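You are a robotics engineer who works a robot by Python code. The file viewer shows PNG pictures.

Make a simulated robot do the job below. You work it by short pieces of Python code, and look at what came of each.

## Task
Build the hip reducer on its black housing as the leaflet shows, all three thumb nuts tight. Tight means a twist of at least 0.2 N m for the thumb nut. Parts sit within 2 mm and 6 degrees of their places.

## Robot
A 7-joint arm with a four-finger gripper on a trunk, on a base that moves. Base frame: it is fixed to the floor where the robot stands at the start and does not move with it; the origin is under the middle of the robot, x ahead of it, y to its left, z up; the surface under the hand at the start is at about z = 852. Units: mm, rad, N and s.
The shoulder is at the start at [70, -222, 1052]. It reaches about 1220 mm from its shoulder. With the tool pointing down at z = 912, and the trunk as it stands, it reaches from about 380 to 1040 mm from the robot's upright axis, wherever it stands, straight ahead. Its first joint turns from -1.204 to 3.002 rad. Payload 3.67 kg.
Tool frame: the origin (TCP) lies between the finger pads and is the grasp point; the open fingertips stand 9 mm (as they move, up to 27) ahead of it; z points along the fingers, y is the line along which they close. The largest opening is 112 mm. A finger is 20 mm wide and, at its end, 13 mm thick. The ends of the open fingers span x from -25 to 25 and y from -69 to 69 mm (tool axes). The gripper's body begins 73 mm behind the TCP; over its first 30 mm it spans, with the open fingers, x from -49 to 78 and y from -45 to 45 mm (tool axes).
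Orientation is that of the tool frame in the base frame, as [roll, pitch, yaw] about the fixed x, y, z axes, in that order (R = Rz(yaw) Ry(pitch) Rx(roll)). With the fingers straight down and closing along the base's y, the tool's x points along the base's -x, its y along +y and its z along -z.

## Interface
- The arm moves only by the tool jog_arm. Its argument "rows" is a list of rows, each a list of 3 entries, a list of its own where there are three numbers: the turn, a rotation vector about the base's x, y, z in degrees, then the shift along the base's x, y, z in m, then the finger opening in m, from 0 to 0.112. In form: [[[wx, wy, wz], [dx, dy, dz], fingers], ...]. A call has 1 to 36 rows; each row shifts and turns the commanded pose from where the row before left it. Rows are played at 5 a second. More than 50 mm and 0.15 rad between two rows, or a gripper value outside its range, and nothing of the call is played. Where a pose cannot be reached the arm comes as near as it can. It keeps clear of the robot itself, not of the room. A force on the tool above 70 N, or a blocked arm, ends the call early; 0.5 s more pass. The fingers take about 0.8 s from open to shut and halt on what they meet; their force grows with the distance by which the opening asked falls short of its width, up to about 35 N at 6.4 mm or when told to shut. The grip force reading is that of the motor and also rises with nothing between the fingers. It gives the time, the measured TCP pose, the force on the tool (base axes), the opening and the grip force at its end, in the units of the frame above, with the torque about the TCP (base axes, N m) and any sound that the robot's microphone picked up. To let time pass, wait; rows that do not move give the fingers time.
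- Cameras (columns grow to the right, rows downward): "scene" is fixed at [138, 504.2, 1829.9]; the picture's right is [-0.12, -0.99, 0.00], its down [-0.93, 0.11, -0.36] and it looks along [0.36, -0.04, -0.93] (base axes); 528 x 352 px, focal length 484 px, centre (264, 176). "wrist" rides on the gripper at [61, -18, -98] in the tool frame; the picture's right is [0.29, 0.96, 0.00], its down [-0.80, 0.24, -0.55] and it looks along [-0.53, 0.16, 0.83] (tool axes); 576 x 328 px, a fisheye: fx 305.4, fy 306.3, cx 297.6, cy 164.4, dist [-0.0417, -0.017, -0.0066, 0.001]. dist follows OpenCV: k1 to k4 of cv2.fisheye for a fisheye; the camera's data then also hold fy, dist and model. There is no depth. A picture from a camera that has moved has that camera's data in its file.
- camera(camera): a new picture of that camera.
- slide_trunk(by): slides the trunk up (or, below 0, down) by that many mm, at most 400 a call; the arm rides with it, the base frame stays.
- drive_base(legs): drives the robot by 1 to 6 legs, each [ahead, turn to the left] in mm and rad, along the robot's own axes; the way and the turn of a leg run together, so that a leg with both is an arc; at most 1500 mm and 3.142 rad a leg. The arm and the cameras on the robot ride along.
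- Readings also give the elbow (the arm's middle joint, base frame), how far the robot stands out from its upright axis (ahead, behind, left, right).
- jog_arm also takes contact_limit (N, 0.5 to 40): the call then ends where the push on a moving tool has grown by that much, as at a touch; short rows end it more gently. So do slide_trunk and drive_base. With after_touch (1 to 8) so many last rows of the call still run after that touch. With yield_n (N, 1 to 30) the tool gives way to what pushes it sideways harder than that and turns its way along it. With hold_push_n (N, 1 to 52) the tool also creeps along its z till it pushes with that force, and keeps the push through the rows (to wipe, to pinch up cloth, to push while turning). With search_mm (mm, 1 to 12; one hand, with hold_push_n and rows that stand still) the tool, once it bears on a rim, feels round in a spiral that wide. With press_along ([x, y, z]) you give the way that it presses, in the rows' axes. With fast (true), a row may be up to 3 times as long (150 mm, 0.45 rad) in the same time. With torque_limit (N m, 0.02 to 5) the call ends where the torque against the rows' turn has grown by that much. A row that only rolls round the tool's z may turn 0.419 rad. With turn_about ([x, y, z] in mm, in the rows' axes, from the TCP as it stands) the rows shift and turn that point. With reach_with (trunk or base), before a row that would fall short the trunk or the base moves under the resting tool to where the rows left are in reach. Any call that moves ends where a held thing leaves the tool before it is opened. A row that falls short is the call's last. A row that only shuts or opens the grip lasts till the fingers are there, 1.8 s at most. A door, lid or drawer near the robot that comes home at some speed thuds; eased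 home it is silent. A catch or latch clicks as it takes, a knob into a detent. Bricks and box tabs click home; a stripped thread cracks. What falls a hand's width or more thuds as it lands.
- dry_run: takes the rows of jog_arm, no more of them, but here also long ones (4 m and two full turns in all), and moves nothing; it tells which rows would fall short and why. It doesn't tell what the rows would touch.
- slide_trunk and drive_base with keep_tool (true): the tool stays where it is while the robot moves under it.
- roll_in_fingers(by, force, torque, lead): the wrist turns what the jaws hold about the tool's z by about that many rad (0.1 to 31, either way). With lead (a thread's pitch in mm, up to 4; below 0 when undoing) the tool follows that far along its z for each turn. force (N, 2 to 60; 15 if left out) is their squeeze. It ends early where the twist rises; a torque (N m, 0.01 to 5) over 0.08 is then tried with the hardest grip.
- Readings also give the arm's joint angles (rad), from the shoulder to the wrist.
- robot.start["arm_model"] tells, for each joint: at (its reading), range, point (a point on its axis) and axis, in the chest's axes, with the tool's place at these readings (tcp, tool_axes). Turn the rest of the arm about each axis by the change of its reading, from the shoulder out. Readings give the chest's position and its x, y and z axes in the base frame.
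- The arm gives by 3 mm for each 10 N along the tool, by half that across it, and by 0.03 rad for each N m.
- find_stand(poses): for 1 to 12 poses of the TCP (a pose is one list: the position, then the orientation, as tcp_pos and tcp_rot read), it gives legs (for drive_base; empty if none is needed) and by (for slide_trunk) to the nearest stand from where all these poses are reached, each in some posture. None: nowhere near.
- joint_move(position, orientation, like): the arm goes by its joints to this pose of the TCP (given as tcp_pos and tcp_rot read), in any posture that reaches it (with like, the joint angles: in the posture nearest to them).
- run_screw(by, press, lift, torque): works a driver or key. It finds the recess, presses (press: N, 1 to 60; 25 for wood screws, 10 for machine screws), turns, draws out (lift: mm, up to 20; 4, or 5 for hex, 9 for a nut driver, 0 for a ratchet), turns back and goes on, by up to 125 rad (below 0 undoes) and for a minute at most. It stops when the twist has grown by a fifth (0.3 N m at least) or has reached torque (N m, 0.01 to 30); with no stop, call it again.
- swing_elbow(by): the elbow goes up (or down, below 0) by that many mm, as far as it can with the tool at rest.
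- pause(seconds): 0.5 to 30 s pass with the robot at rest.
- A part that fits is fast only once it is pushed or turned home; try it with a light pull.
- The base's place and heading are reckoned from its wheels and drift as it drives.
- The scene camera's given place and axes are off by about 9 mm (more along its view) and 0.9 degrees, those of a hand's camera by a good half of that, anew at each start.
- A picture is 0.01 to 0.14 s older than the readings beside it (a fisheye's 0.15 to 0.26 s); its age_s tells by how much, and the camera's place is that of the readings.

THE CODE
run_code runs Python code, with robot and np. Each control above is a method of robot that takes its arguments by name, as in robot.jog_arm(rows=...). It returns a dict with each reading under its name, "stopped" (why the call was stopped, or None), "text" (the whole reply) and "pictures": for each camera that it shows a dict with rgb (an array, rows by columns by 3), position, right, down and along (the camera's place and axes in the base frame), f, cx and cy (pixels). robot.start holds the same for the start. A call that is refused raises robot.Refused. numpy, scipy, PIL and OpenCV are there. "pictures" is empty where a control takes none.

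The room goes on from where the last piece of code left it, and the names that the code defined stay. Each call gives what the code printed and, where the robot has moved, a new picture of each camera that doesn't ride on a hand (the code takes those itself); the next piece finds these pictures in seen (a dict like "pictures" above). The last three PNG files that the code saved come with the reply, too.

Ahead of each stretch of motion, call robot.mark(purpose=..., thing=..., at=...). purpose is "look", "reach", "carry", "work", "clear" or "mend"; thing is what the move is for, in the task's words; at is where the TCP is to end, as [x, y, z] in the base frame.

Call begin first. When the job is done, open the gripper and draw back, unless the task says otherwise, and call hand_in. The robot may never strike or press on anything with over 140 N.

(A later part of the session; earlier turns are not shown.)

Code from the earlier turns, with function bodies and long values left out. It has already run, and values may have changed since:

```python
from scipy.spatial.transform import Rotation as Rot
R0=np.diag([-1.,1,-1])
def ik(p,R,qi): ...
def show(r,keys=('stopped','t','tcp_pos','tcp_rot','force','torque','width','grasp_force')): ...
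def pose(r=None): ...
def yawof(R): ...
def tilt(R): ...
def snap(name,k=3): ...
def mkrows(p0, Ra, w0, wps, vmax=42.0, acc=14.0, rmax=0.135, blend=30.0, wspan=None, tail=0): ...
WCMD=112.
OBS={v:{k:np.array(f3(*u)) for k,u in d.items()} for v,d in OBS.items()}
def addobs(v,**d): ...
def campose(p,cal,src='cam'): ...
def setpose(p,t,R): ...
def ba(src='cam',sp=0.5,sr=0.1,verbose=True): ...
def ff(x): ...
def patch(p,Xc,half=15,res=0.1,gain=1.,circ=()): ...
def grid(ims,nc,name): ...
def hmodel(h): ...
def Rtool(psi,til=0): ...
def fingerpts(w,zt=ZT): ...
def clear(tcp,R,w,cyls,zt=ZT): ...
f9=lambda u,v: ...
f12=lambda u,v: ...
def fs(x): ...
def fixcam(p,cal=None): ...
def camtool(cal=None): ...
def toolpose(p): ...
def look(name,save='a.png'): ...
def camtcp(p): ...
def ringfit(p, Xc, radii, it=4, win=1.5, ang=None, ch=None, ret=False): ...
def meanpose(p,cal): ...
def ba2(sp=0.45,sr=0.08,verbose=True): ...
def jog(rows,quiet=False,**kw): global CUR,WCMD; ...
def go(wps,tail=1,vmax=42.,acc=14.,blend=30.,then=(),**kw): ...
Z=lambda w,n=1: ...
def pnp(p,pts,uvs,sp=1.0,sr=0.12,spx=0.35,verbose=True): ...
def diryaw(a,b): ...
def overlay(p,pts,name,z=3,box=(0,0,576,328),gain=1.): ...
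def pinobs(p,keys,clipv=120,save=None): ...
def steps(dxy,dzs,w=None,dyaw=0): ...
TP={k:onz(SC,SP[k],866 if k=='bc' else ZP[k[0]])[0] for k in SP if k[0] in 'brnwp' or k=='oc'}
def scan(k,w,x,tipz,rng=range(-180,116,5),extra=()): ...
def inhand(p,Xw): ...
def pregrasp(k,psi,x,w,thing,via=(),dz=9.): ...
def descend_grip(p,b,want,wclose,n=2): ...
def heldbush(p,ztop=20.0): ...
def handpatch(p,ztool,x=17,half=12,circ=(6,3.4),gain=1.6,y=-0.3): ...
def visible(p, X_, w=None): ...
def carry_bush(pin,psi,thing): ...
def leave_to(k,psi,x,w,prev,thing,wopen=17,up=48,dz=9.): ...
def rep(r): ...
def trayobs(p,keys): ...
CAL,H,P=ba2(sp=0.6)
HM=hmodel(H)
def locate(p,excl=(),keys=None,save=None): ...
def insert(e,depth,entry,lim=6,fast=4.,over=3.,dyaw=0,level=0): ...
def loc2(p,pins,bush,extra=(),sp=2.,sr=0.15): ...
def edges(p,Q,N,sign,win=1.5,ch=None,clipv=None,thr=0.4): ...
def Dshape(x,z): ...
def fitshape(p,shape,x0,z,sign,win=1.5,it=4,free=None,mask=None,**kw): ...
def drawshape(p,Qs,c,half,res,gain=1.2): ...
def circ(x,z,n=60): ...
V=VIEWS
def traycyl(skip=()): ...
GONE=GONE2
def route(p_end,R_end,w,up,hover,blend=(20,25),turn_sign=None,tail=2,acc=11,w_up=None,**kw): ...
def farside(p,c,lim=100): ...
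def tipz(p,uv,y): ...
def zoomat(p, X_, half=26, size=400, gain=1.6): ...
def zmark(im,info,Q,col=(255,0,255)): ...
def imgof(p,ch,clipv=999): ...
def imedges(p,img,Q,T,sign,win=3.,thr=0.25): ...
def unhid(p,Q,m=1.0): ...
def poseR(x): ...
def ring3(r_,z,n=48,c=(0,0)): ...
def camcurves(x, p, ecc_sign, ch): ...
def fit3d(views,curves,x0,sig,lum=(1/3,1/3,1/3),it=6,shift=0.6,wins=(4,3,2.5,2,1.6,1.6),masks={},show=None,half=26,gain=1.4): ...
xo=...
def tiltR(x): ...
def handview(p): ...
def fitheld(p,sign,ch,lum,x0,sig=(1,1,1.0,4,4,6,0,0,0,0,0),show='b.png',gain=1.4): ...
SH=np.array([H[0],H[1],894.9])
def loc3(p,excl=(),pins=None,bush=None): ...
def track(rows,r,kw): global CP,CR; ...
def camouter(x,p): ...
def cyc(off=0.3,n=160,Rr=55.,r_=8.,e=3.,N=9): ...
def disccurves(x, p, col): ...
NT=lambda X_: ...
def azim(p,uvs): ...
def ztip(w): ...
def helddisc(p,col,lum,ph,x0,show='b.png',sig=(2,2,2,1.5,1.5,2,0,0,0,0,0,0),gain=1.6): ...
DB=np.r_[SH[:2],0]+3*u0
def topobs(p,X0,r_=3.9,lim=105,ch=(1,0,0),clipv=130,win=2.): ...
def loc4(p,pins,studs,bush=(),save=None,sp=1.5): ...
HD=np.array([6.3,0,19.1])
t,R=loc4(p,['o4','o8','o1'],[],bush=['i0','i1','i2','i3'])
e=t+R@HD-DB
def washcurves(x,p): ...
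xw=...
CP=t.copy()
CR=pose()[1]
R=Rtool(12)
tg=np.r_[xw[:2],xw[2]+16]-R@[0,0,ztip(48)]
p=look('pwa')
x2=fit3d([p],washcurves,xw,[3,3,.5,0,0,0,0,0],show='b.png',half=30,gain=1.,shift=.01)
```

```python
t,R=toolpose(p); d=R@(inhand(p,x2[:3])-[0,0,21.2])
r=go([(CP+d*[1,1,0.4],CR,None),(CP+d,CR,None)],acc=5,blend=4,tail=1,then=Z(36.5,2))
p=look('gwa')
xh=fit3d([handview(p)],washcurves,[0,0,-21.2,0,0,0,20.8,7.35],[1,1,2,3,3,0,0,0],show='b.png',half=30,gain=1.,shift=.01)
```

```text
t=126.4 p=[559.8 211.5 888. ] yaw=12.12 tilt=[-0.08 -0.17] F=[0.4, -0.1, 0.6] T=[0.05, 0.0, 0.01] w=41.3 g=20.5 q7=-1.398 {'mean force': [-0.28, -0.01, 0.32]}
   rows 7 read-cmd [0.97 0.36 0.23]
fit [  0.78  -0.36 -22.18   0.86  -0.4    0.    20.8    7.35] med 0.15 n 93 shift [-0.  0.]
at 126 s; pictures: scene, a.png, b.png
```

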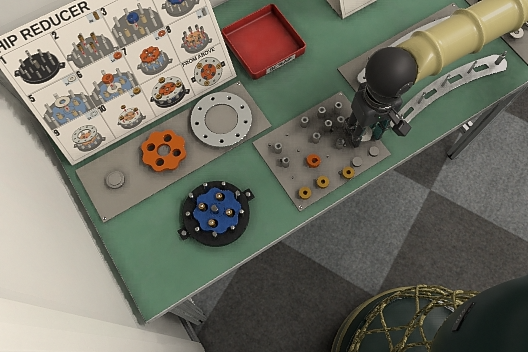

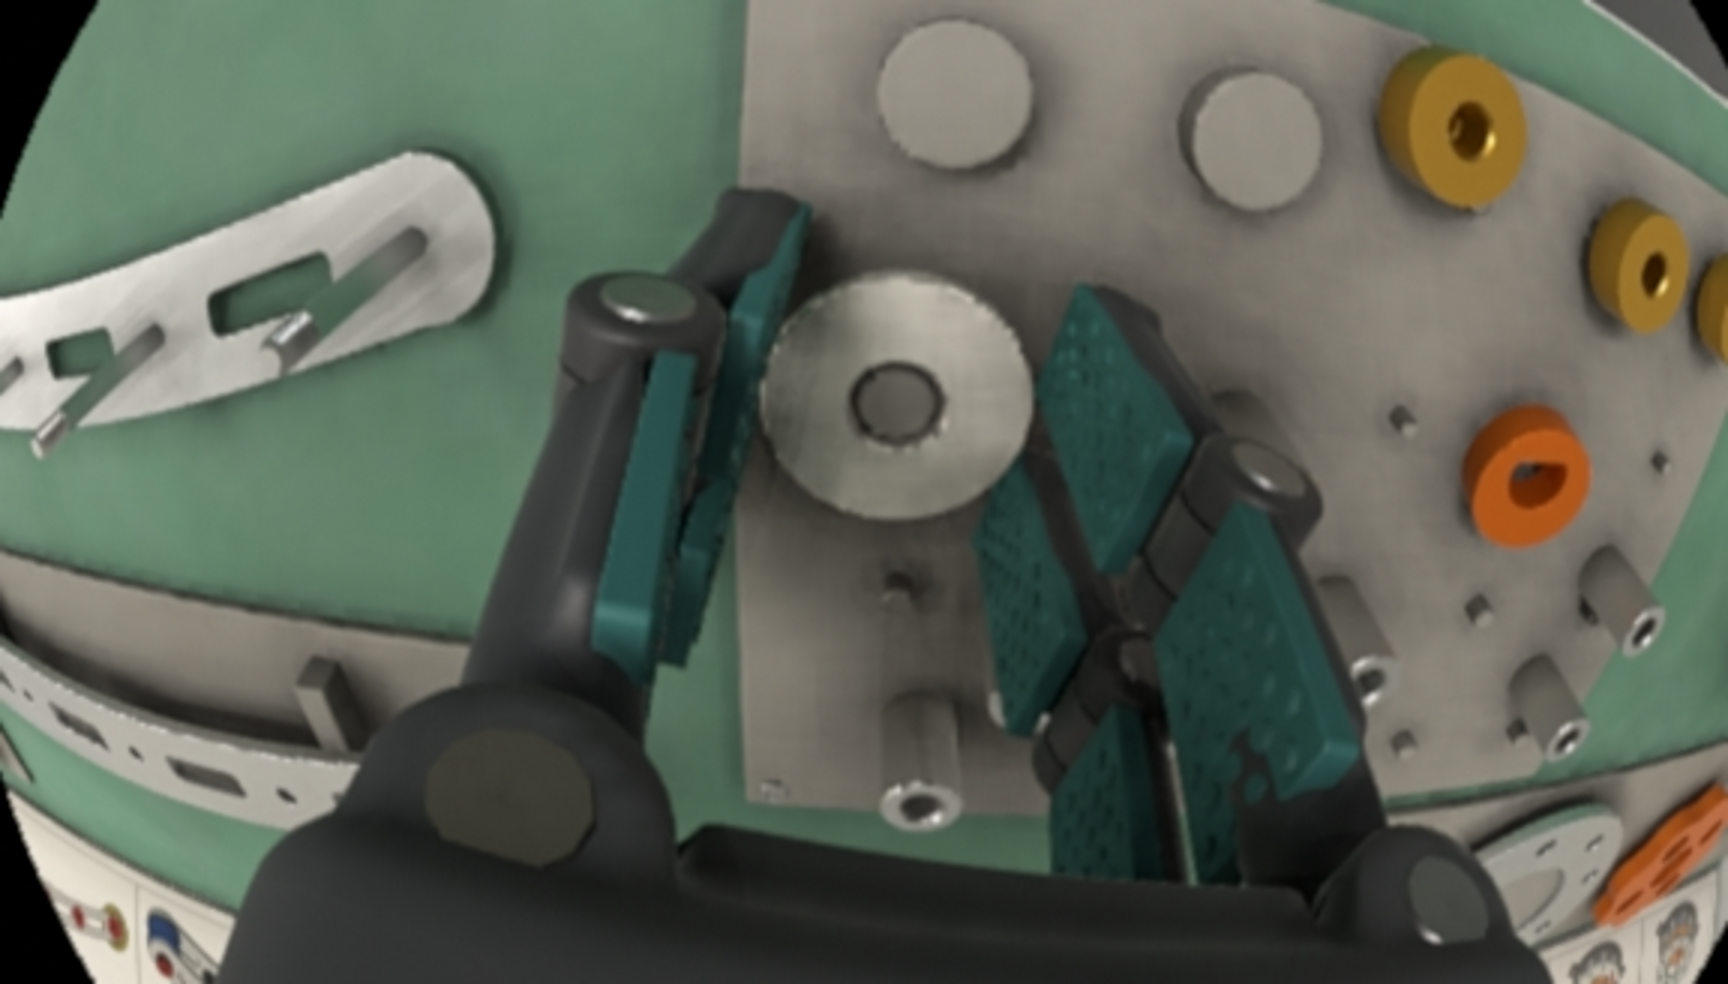

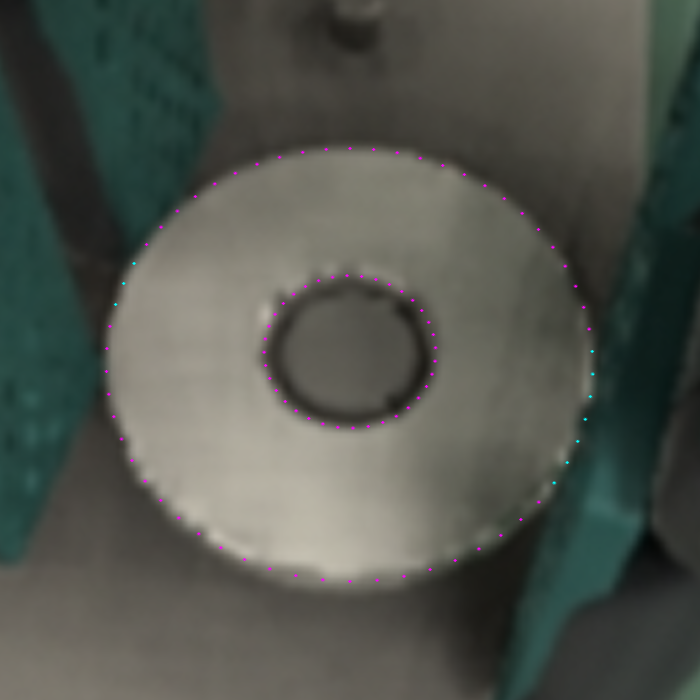

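```python
GONE.append('wa'); HW=np.array([-0.55,-0.3,25.3])
R=Rtool(-5); tg=SH+[0,0,5.5]-R@HW
robot.mark(purpose='carry',thing='white washer',at=(tg-[0,0,10]).tolist())
r=go([(CP+[0,0,62],CR,None),(tg+[0,0,28],R,None),(tg,R,None)],acc=10,blend=[35,14],tail=2)
p=look('hwa',None); 
xh=fit3d([handview(p)],washcurves,[0.55,-0.3,-21.7,0,0,0,20.8,7.35],[1,1,.01,3,3,0,.5,.5],show='b.png',half=30,gain=1.,shift=.01)
t,R=loc3(p); overlay(p,HM,'a.png'); HW=R0@(xh[:3]-[0,0,3.5]); e=t+R@HW-SH; print(e,t,CP)
```

```text
t=129.9 p=[427.7 558.2 926. ] yaw=-4.73 tilt=[-0.18 -0.13] F=[0.4, 0.0, -0.3] T=[0.01, 0.01, 0.01] w=41.3 g=20.1 q7=-0.927 {'mean force': [0.17, -0.02, -0.55]}
   rows 17 read-cmd [1.57 2.95 0.3 ]
fit [  0.21  -0.44 -21.7    0.04  -3.94   0.    20.7    7.02] med 0.28 n 96 shift [ 0. -0.]
['o2', 'o5', 'o7'] ['i0', 'i2']
   o2 [1.03 1.4 ] (array([3.79]), 0.18, 60);   o5 [0.77 1.56] (array([3.9]), 0.07, 60);   o7 [1.08 1.6 ] (array([3.96]), 0.07, 60);
pnp [-0.98 -1.48 -0.01  0.    0.02  0.05] res [-0.0, 0.1, -0.4, 0.5, -0.3, -0.2, 0.7, 0.1, 0.3, -0.4]
   o2 [-0.05  0.02] (array([3.8]), 0.18, 60);   o5 [-0.3   0.11] (array([3.89]), 0.07, 60);   o7 [0.06 0.15] (array([3.96]), 0.07, 60);
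pnp [-0.98 -1.48 -0.01  0.    0.02  0.05] res [-0.0, 0.1, -0.4, 0.5, -0.3, -0.2, 0.7, 0.1, 0.3, -0.4]
[-0.05  1.09  4.99] [426.47 556.52 925.09] [426.36 555.69 925.74]
at 130 s; pictures: scene, b.png, a.png
```

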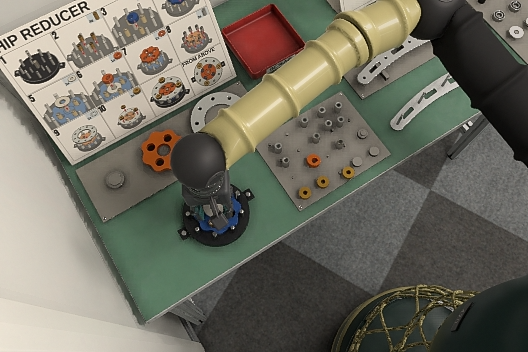

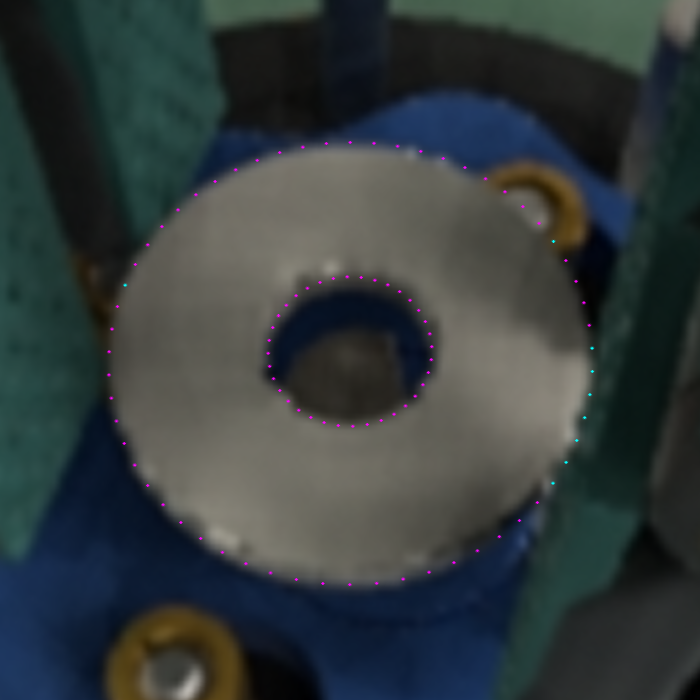

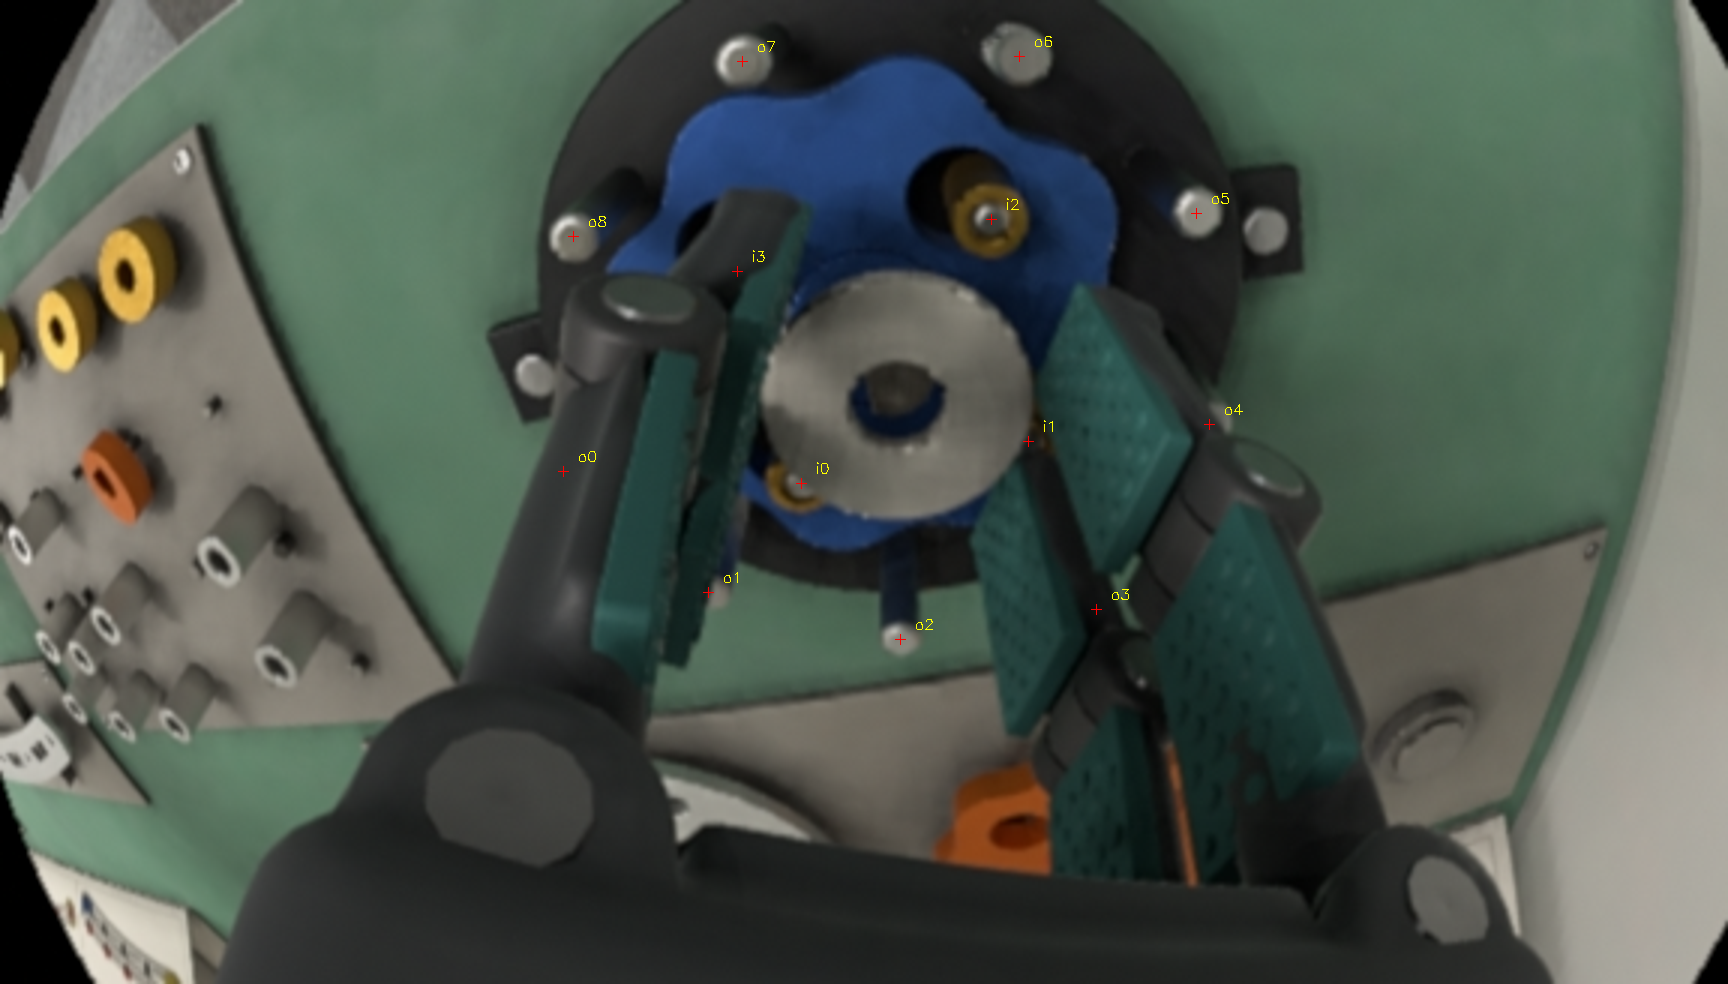

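```python
HW=np.array([-0.4,-0.35,25.2]); e=t+R@HW-SH; CP=t.copy()
r=jog(steps(-e[:2]*0.85,[1,1.5,1.5,1.5,1.5,1.5,1.1])+Z(WCMD,2),contact_limit=4)
p=look('hwa2',None); t,R=loc2(p,['o2','o5','o7'],['i2']); e=t+R@HW-SH; print(e,t,CP)
overlay(p,HM,'a.png',box=(170,0,440,220),z=4,gain=1.3)
```

```text
t=131.9 p=[424.2 554.5 917.6] yaw=-4.67 tilt=[-0.17 -0.02] F=[-2.1, 1.3, 0.4] T=[0.04, 0.05, 0.02] w=41.3 g=19.6 q7=-0.922 {'mean force': [-1.88, 0.7, 0.93]}
   rows 9 read-cmd [-2.15 -1.03  2.11]
   o2 [0.1  0.54] (array([3.77]), 0.14, 60);   o5 [-0.71  0.46] (array([4.02]), 0.07, 60);   o7 [-0.41  0.29] (array([3.96]), 0.06, 60);
pnp [ 0.66 -0.26 -0.43  0.02  0.07 -0.07] res [-0.0, -0.2, -0.1, 0.4, -0.2, -0.1, 0.4, -0.1]
   o2 [0.12 0.03] (array([3.76]), 0.14, 60);   o5 [-0.21  0.  ] (array([4.01]), 0.07, 60);   o7 [0.02 0.1 ] (array([3.94]), 0.06, 60);
pnp [ 0.66 -0.26 -0.44  0.02  0.06 -0.07] res [-0.0, -0.2, -0.2, 0.4, -0.2, -0.1, 0.4, -0.1]
[-0.83 -0.6  -3.4 ] [425.55 554.67 916.7 ] [426.03 555.37 915.81]
at 132 s; pictures: scene, a.png
```

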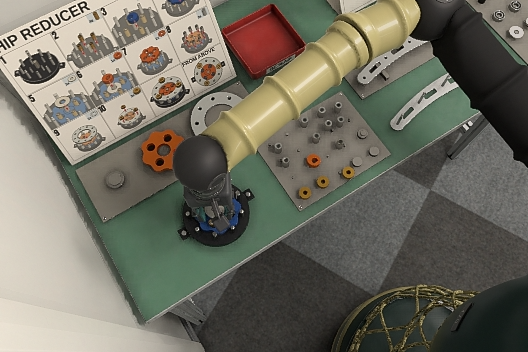

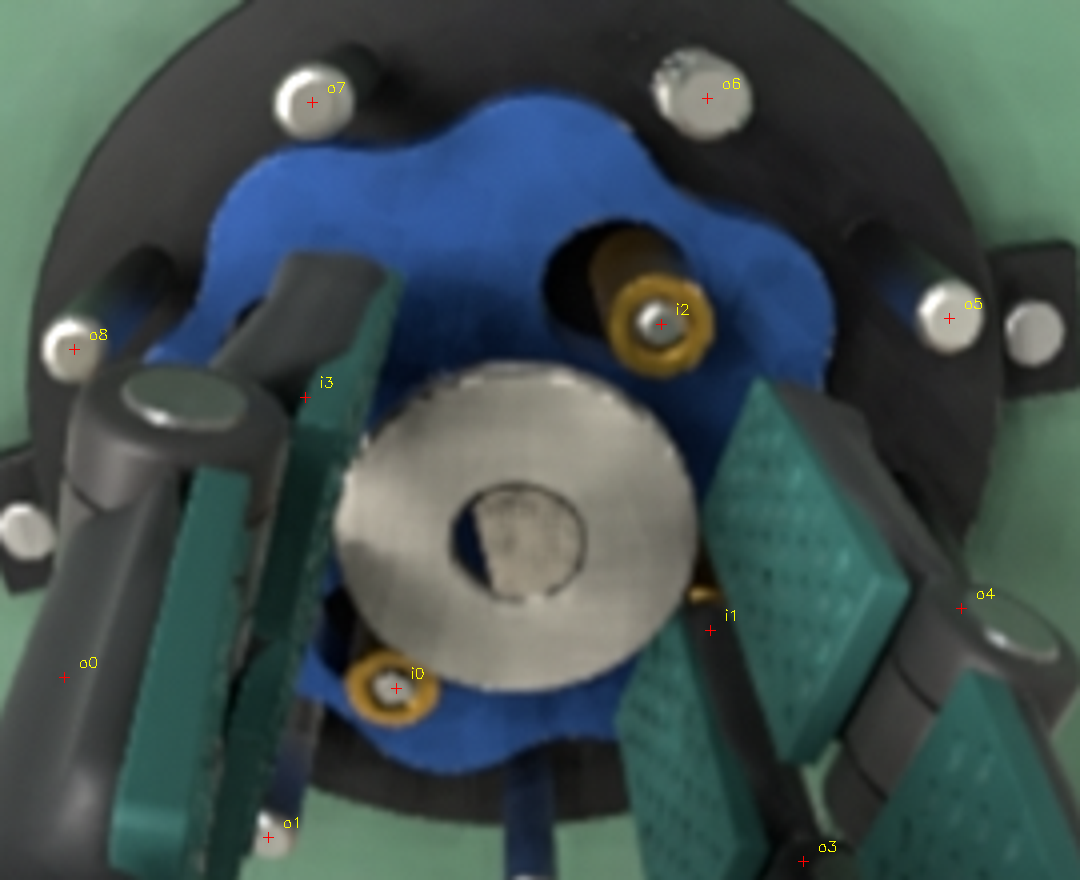

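```python
robot.mark(purpose='clear',thing='white washer',at=(t+[0,0,2]).tolist())
r=jog([[[0,0,0],[-0.0003,0.0001,0],0.047]]+Z(47,3))
p=look('hwa3',None); t,R=loc2(p,['o2','o5','o7'],['i2'])
overlay(p,HM,'a.png',box=(170,0,440,220),z=4,gain=1.3)
xx=fit3d([p],lambda x,p:washcurves(x,p)[:1],[SH[0],SH[1],878,0,0,0,20.9,7.35],[.3,.3,4,3,3,0,0.1,0],show='b.png',half=30,gain=1.3,shift=.01)
Ro=tiltR(xo); co=xo[:3]+poseR(xo)@[-3.2,0,0]; print('orange cam centre',co)
for psi in range(-100,60,10):
    Rg=Ro@Rtool(psi); tg=co-Rg@[0,0,22.0]; print(psi,clear(tg,Rg,34,traycyl(GONE+['oc']),26.8),round((fingerpts(34,26.8)@Rg.T+tg)[:,2].min(),1),end=' | ')
```

```text
t=133.1 p=[424.3 554.4 917.1] yaw=-5.13 tilt=[-0.17  0.04] F=[0.8, 0.1, -0.1] T=[0.01, -0.02, 0.03] w=47.0 g=0.0 q7=-0.913 {'mean force': [0.3, 0.1, 0.52]}
   rows 4 read-cmd [-1.43 -1.07  1.29]
   o2 [-0.26 -0.19] (array([4.03]), 0.1, 60);   o5 [-0.75 -0.15] (array([3.99]), 0.07, 60);   o7 [-0.41 -0.26] (array([3.97]), 0.1, 60);
pnp [ 0.54  0.27 -0.22  0.02  0.02 -0.05] res [0.1, -0.0, -0.2, 0.5, -0.1, -0.1, 0.3, -0.2]
   o2 [ 0.03 -0.04] (array([4.01]), 0.1, 60);   o5 [-0.24  0.04] (array([3.98]), 0.07, 60);   o7 [0.04 0.06] (array([3.96]), 0.09, 60);
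pnp [ 0.55  0.27 -0.22  0.02  0.02 -0.05] res [0.1, -0.0, -0.2, 0.5, -0.1, -0.1, 0.3, -0.2]
fit [426.65 554.4  878.32   0.67  -1.39   0.    20.92   7.35] med 0.16 n 68 shift [-0. -0.]
orange cam centre [511.59 332.61 867.32]
-100 (np.float64(4.4), 'pg7') 854.1 | -90 (np.float64(0.3), 'pg1') 853.5 | -80 (np.float64(2.5), 'pg1') 853.2 | -70 (np.float64(1.7), 'r3') 853.2 | -60 (np.float64(1.9), 'r3') 853.5 | -50 (np.float64(3.9), 'n1') 854.1 | -40 (np.float64(0.6), 'pg7') 854.9 | -30 (np.float64(-2.2), 'pg7') 856.0 | -20 (np.float64(-1.2), 'pg7') 856.0 | -10 (np.float64(-0.9), 'pg7') 854.9 | 0 (np.float64(1.1), 'pg7') 854.1 | 10 (np.float64(2.5), 'pg7') 853.5 | 20 (np.float64(2.1), 'pg7') 853.2 | 30 (np.float64(0.8), 'pg7') 853.2 | 40 (np.float64(-0.5), 'pg7') 853.5 | 50 (np.float64(-1.6), 'pg7') 854.1 |
at 133 s; pictures: scene, a.png, b.png
```

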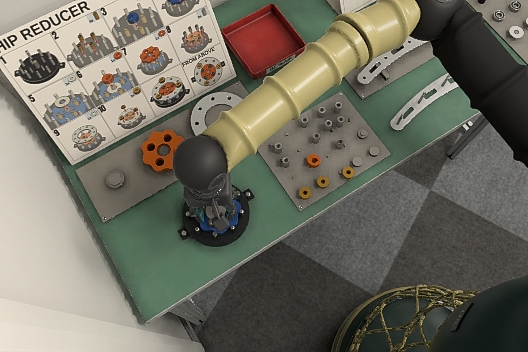

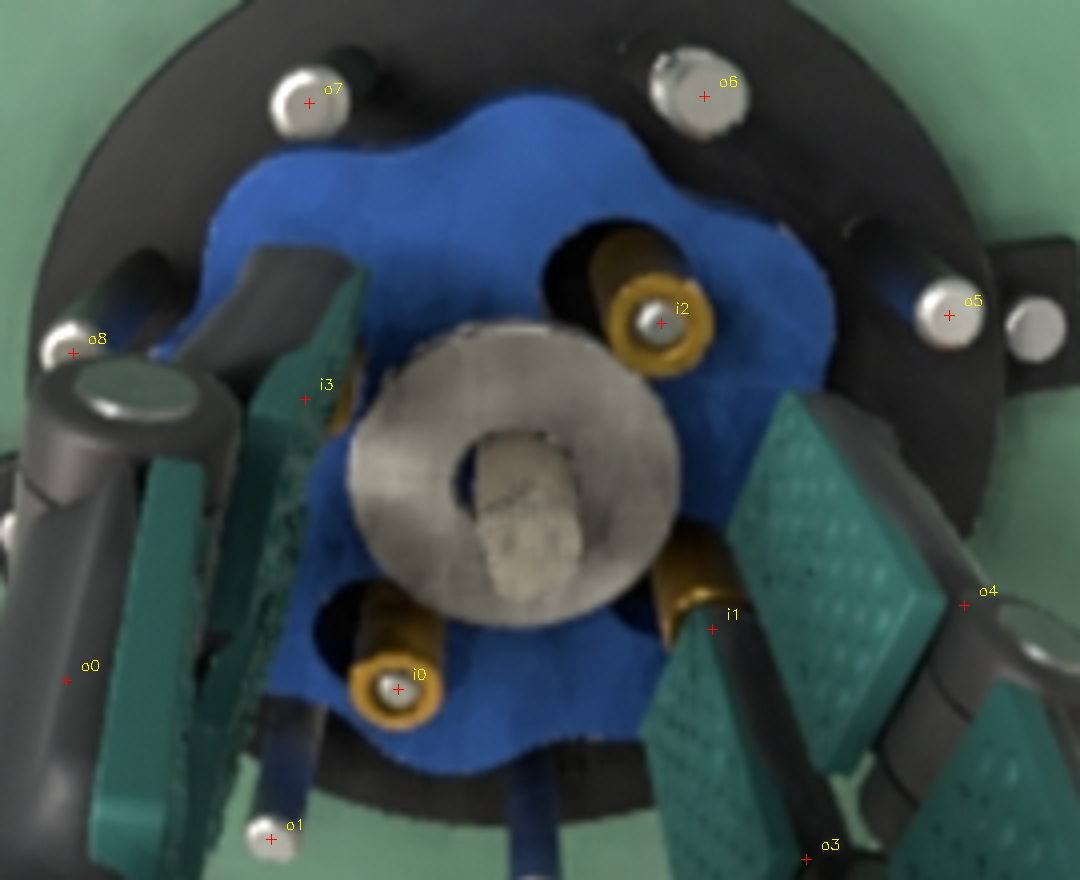

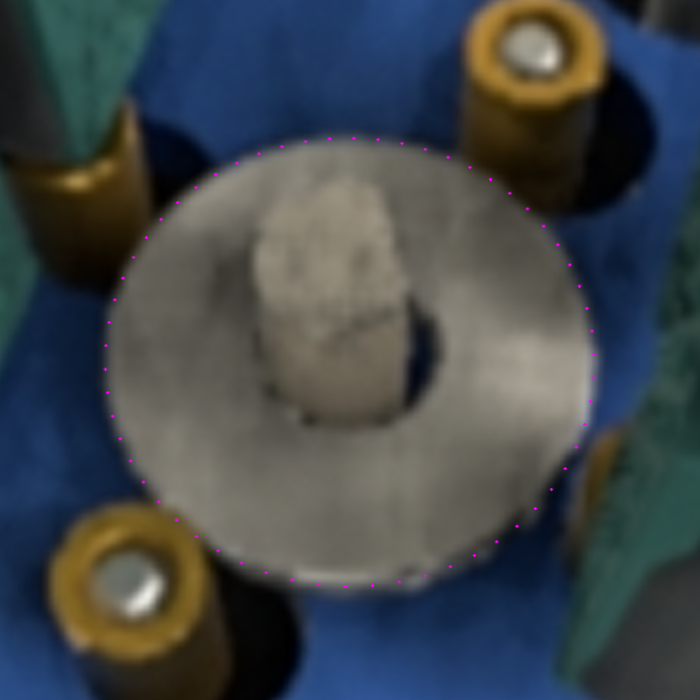

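```python
for v in ('pwa','gwa'):
    q=V[v]; o=trayobs(q,['n2','n1','r8']); pnp(q,[P[k] for k in o],list(o.values()),verbose=False)
o=trayobs(V['pbc2'],['r0','r5','r7','r8','r4']); pnp(V['pbc2'],[P[k] for k in o],list(o.values()),verbose=False)
xo=fit3d([V[v] for v in ('v3','p1b','h1','v2','gwa','pwa','hwa','pbc2')],lambda x,p:camcurves(x,p,-1,'orange'),xo,[3,3,3,10,10,5,.5,.2,.2,.2,.3],lum=(1,0,0),show='b.png',gain=1.1,shift=1.)
co=xo[:3]+poseR(xo)@[-3.1,0,0]; print('orange cam centre',co)
for f in (0.85,):
  Ro=Rot.from_rotvec(np.radians([xo[3]*f,xo[4]*f,0])).as_matrix()
  for psi in list(range(-120,-90,5))+list(range(-65,-30,5)):
    Rg=Ro@Rtool(psi); tg=co-Rg@[0,0,22.3]; print(psi,clear(tg,Rg,34,traycyl(GONE+['oc']),26.6),round((fingerpts(34,26.6)@Rg.T+tg)[:,2].min(),1),end=' | ')
```

```text
n2 [-0.04 -1.96] (array([4.72]), 0.09, 60);   n1 [ 0.05 -2.28] (array([4.32]), 0.13, 60);   r8 [-0.64 -1.63] (array([4.04]), 0.16, 60);
   n2 [ 1.39 -2.37] (array([4.36]), 0.22, 60);   n1 [ 1.77 -2.62] (array([4.12]), 0.23, 60);   r8 [ 1.1  -1.26] (array([3.99]), 0.1, 60);
   r0 [-0.78 -1.36] (array([4.3]), 0.16, 60);   r5 [ 0.06 -1.34] (array([4.77]), 0.06, 60);   r7 [-0.09 -1.4 ] (array([4.79]), 0.06, 60);   r8 [ 0.07 -1.51] (array([4.56]), 0.1, 60);   r4 [-0.06 -1.17] (array([4.44]), 0.13, 60);
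fit [ 509.12  330.96  868.15    6.76   11.6  -144.25    3.36    7.14    4.03   14.86    9.19] med 0.18 n 780 shift [ 0.38 -0.18  0.01  0.4   0.18 -0.88  0.16 -0.27  0.08  0.17  0.08 -0.13  0.29 -0.31 -0.51  0.78]
orange cam centre [511.61 332.79 867.86]
-120 (np.float64(-2.4), 'pg7') 857.7 | -115 (np.float64(-0.5), 'pg7') 857.3 | -110 (np.float64(1.3), 'pg7') 856.9 | -105 (np.float64(2.9), 'pg7') 856.6 | -100 (np.float64(4.7), 'pg7') 856.4 | -95 (np.float64(2.7), 'pg1') 856.2 | -65 (np.float64(1.4), 'r3') 856.2 | -60 (np.float64(2.2), 'r3') 856.4 | -55 (np.float64(4.2), 'r3') 856.7 | -50 (np.float64(3.7), 'n1') 857.0 | -45 (np.float64(2.0), 'n1') 857.3 | -40 (np.float64(1.2), 'n1') 857.8 | -35 (np.float64(-0.6), 'pg7') 858.2 |
at 133 s; pictures: b.png
```

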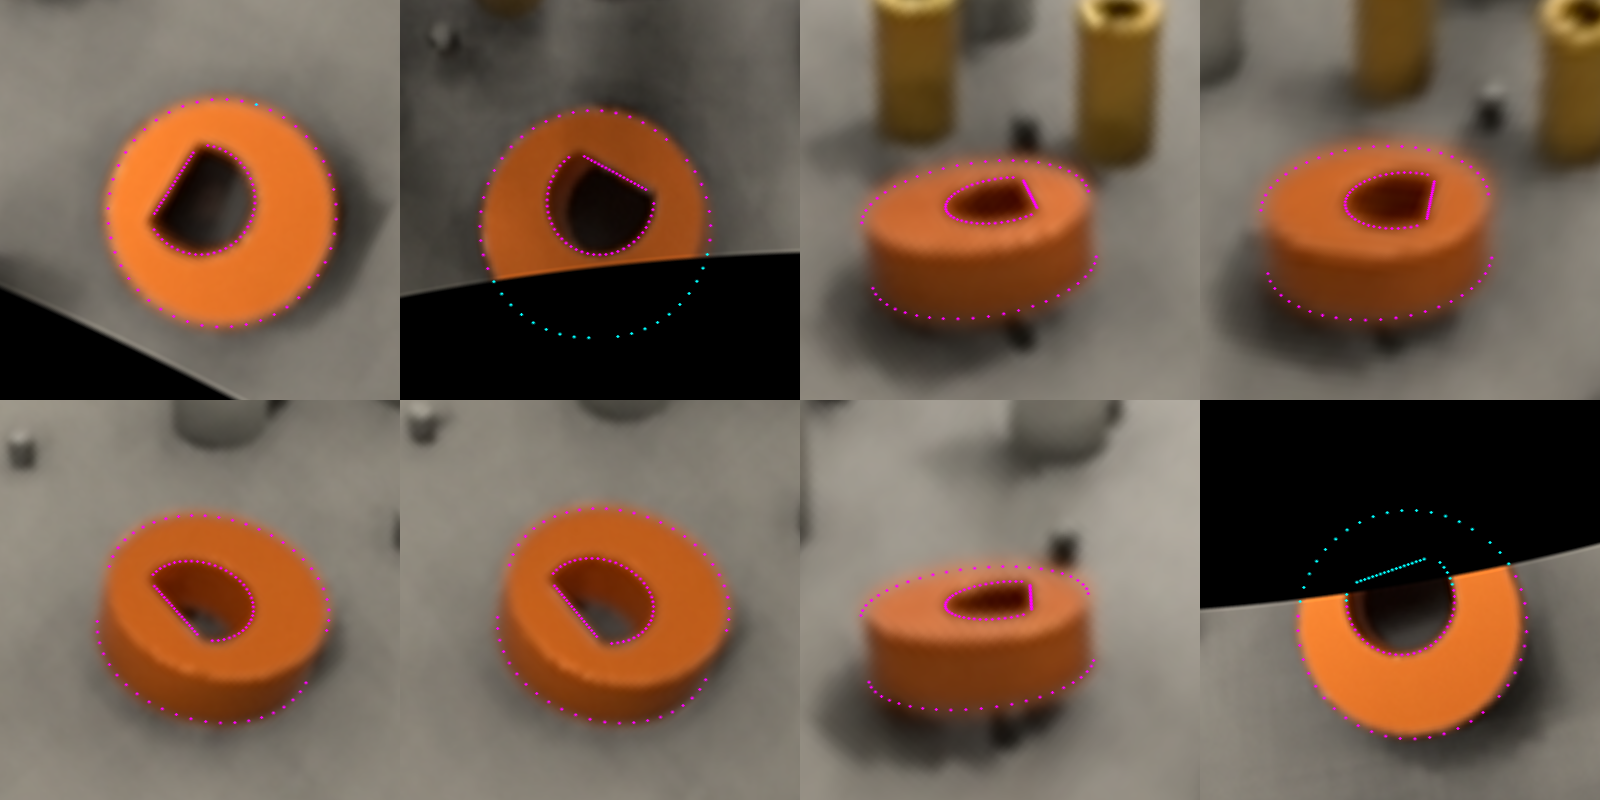

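```python
CP=t.copy(); CR=pose()[1]
Rg=Rot.from_rotvec(np.radians([xo[3]*.92,xo[4]*.92,0])).as_matrix()@Rtool(-52); tg=co-Rg@[0,0,22.2+20]
robot.mark(purpose='reach',thing='orange cam',at=(tg+Rg@[0,0,20]).tolist())
r=go([(CP+[0,0,44],CR,None),(tg-Rg@[0,0,30],Rg,34),(tg,Rg,34)],blend=[20,20],acc=11,tail=2)
p=look('poc')
o=trayobs(p,[k for k in ('n0','n1','n2','r0','r1','r2','r4','r5','r6','r7','r8') if visible(p,P[k])]); pnp(p,[P[k] for k in o],list(o.values()))
x2=fit3d([p],lambda x,p:camcurves(x,p,-1,'orange'),xo,[2,2,.01,.01,.01,.01,0,0,0,0,0],lum=(1,0,0),show='b.png',shift=.01,gain=1.1); c2=x2[:3]+poseR(x2)@[-3.1,0,0]; print(inhand(p,c2),toolpose(p)[0],CP)
```

```text
t=136.1 p=[518.8 327.9 907.5] yaw=-52.35 tilt=[-10.57   5.96] F=[-0.5, 0.2, 0.2] T=[0.03, -0.02, 0.02] w=33.9 g=0.1 q7=-0.265 {'mean force': [0.24, 0.53, -0.4]}
   rows 14 read-cmd [-0.61 -0.34 -1.58]
   n1 [-0.96 -0.25] (array([4.78]), 0.05, 60);   r0 [-0.89 -0.13] (array([4.34]), 0.11, 60);   r1 [-0.64 -0.01] (array([4.32]), 0.11, 60);   r5 [-0.33 -0.48] (array([4.54]), 0.11, 60);
pnp [ 0.9   0.13 -0.47  0.03  0.01 -0.02] res [-0.1, 0.1, 0.2, 0.1, -0.0, -0.0, -0.1, -0.2]
fit [ 508.95  330.75  868.15    6.76   11.6  -144.25    3.36    7.14    4.03   14.86    9.19] med 0.14 n 104 shift [0. 0.]
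[ 0.92 -0.15 40.37] [519.55 327.71 907.11] [519.32 328.19 908.84]
at 136 s; pictures: scene, a.png, b.png
```

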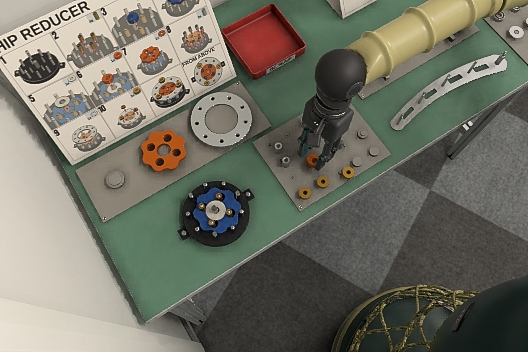

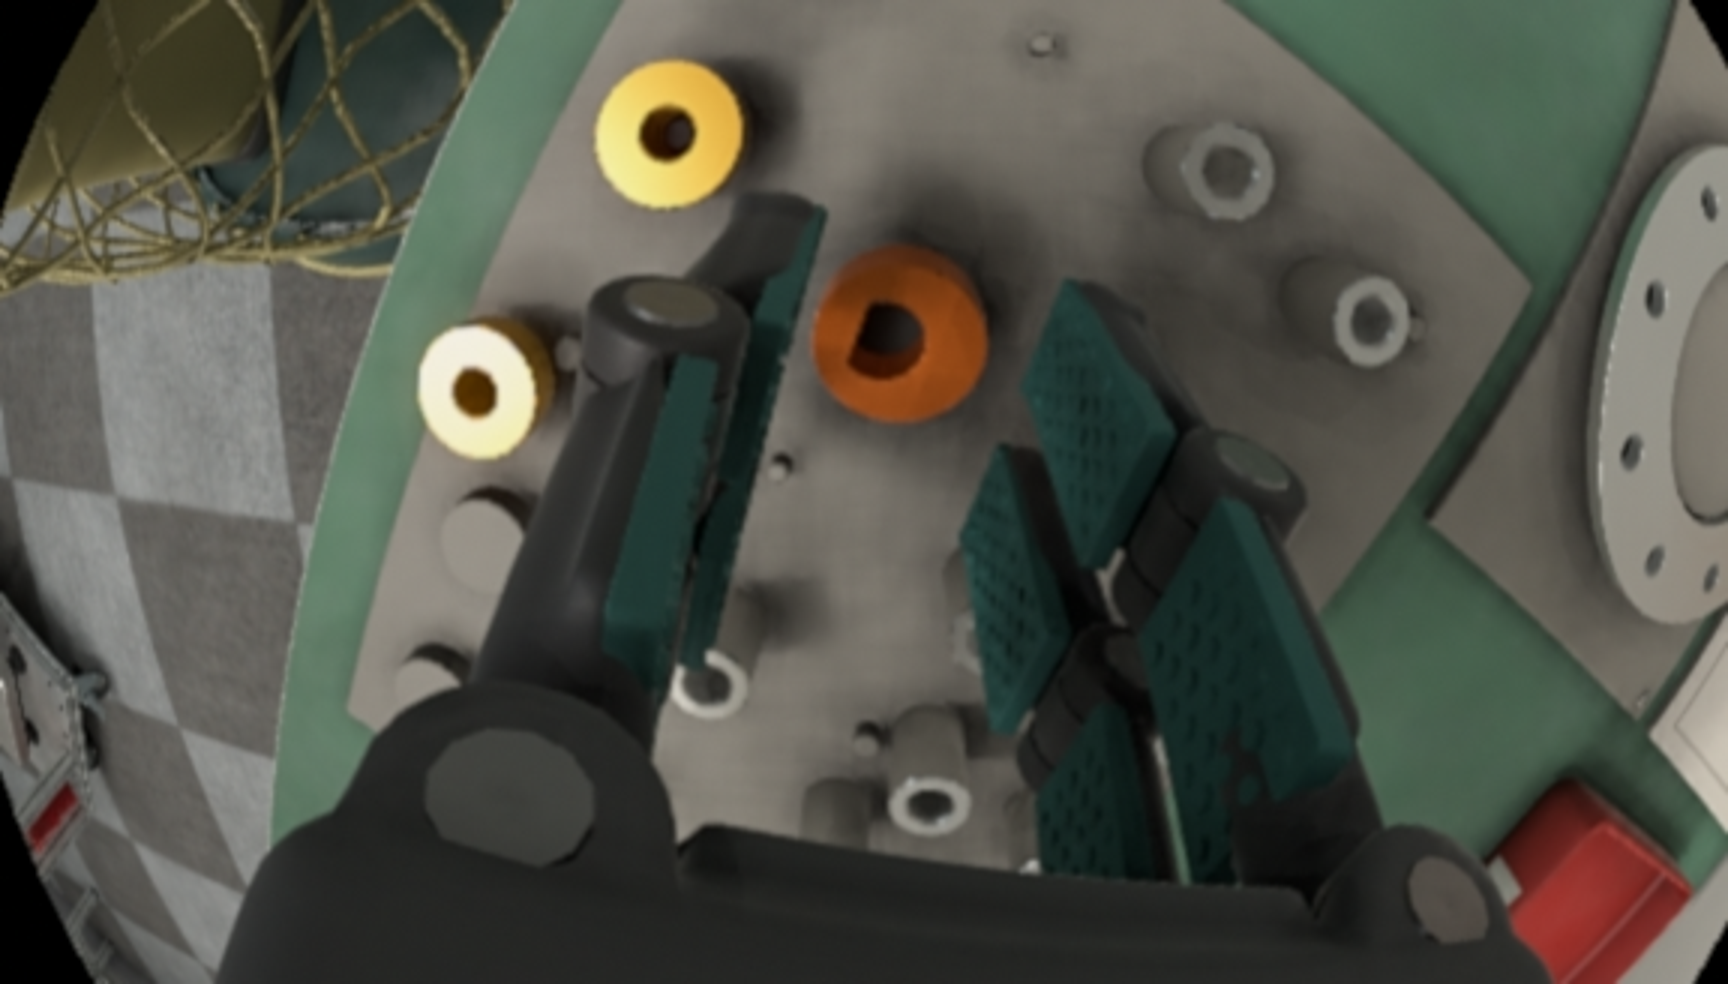

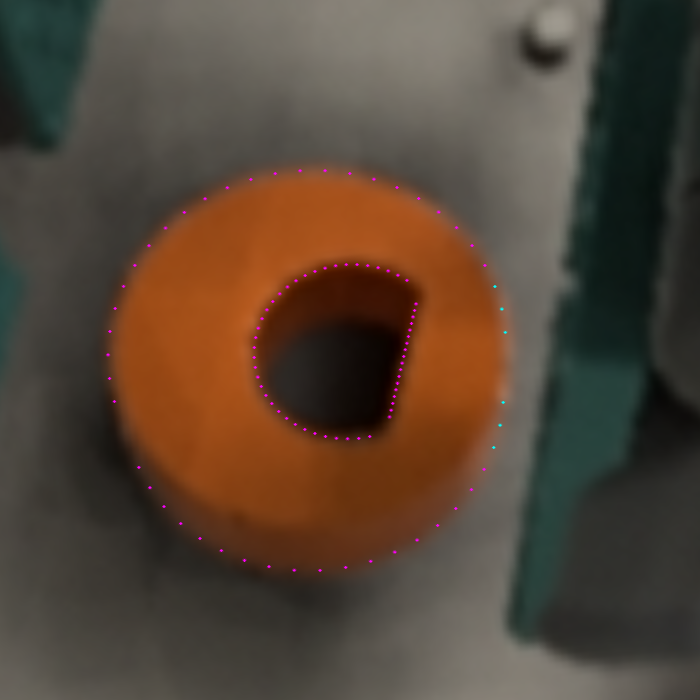

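```python
t,R=toolpose(p); CP=0.5*(CP+t); d=R@(inhand(p,c2)-[0,-0.2,22.0])
r=go([(CP+d,CR,None)],acc=4,tail=1,then=Z(24,2))
p=look('goc',None)
xh=fitheld(p,-1,'orange',(1,0,0),np.r_[0,-3.3,-22,0,0,-92,3.3,7.15,4.1,14.9,9.4],sig=(1,1,1,4,4,6,0,0,0,0,0),gain=1.1)
```

```text
t=137.9 p=[513.8 331.1 889.7] yaw=-52.35 tilt=[-10.64   6.05] F=[-0.5, -0.2, 0.8] T=[-0.01, 0.01, -0.01] w=28.8 g=19.6 q7=-0.257 {'mean force': [0.01, -0.04, 0.18]}
   rows 8 read-cmd [-1.73  0.47 -0.5 ]
fit [ -1.17  -3.86 -19.15   0.5    4.65 -91.85   3.3    7.15   4.1   14.9    9.4 ] med 0.15 n 93 shift [-0. -0.]
  centre [ 1.07 -0.86 19.14] hole top [ 1.17 -3.86 19.15] hole bottom [ 1.98 -3.77 29.12]
at 138 s; pictures: scene, b.png
```

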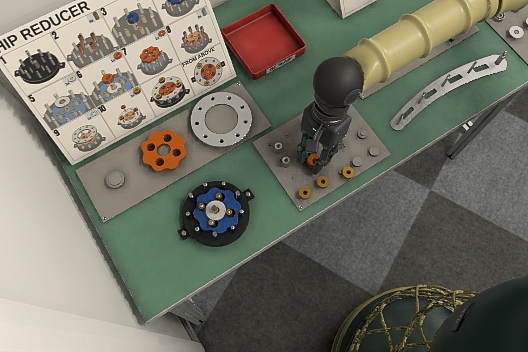

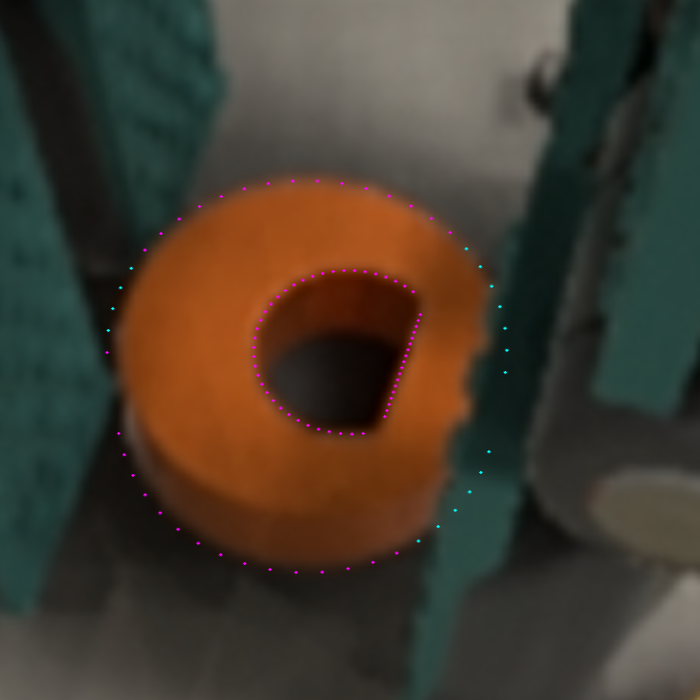

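```python
GONE.append('oc'); HBc=np.array([0.1,-3.3,31.3])
R=Rtool(H[2]+91.8); tg=SH+[0,0,6]-R@HBc
robot.mark(purpose='carry',thing='orange cam',at=(tg-[0,0,16]).tolist())
Rg_=CR.copy()
r=go([(CP-Rg_@[0,0,32],Rg_,None),(CP+[-10,40,62],Rtool(-35),None),(tg+[0,0,24],R,None),(tg,R,None)],acc=11,blend=[10,30,10],tail=2)
p=look('hoc',None); t,R=loc3(p); overlay(p,HM,'a.png')
def camcurves2(x,p,sg):
    R=poseR(x); c=x[:3]; e=x[6]*sg; cv=R.T@(p['position']-c); out=[]
    Qd,Nd=Dshape([0,0,0,x[7],x[8]],0); Td=np.stack([-Nd[:,1],Nd[:,0],0*Nd[:,0]],1); out.append((Qd@R.T+c,Td@R.T,1,'lum',np.ones(len(Qd),bool)))
    Qb=Qd-[0,0,x[10]]; dv=(cv-Qb); s_=(dv*Nd).sum(1)/np.linalg.norm(dv[:,:2],axis=1); out.append((Qb@R.T+c,Td@R.T,0,'lum',s_<-0.75))
    Q,T=ring3(x[9],0,60,c=(e,0)); out.append((Q@R.T+c,T@R.T,-1,'lum',np.ones(60,bool)))
    return out
for v in ('goc','hoc'):
    xh=fit3d([handview(V[v])],lambda x,p:camcurves2(x,p,-1),np.r_[0,-3.3,-21.5,0,0,-92,3.1,7.2,4.15,14.7,9.6],(1,1,1,4,4,6,.1,.2,.2,.2,.3),lum=(1,-.3,-.3),show='b.png' if v=='hoc' else 'c.png',shift=.01,gain=1.2,wins=(2.5,2,1.6))
    print('  centre',R0@(xh[:3]+poseR(xh)@[-xh[6],0,0]),'hole bottom',R0@(xh[:3]+poseR(xh)@[0,0,-9.8]))
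```

```text
t=141.6 p=[426.1 556.3 933.7] yaw=25.87 tilt=[ 0.06 -0.13] F=[0.8, -0.1, -0.1] T=[-0.01, -0.01, 0.05] w=28.8 g=19.6 q7=-1.457 {'mean force': [0.09, -0.13, -0.08]}
   rows 18 read-cmd [ 0.8  -1.62  1.5 ]
['o8'] []
   o8 [-0.14 -0.05] (array([3.95]), 0.07, 60);
pnp [ 0.13  0.05  0.03  0.   -0.    0.  ] res [-0.0, 0.0]
   o8 [-0. -0.] (array([3.95]), 0.07, 60);
pnp [ 0.13  0.05  0.03  0.   -0.    0.  ] res [-0.0, 0.0]
fit [  0.17  -3.51 -21.86   1.34   2.65 -93.37   3.14   7.17   4.06  14.63   9.33] med 0.08 n 120 shift [-0. -0.]
  centre [-0.35 -0.38 21.8 ] hole bottom [ 0.29 -3.28 31.65]
fit [  0.14  -3.38 -22.04   0.41   0.58 -92.14   3.04   7.08   4.39  14.63   7.19] med 0.1 n 121 shift [-0. -0.]
  centre [-0.25 -0.34 22.02] hole bottom [-0.04 -3.31 31.84]
at 142 s; pictures: scene, a.png, c.png, b.png
```

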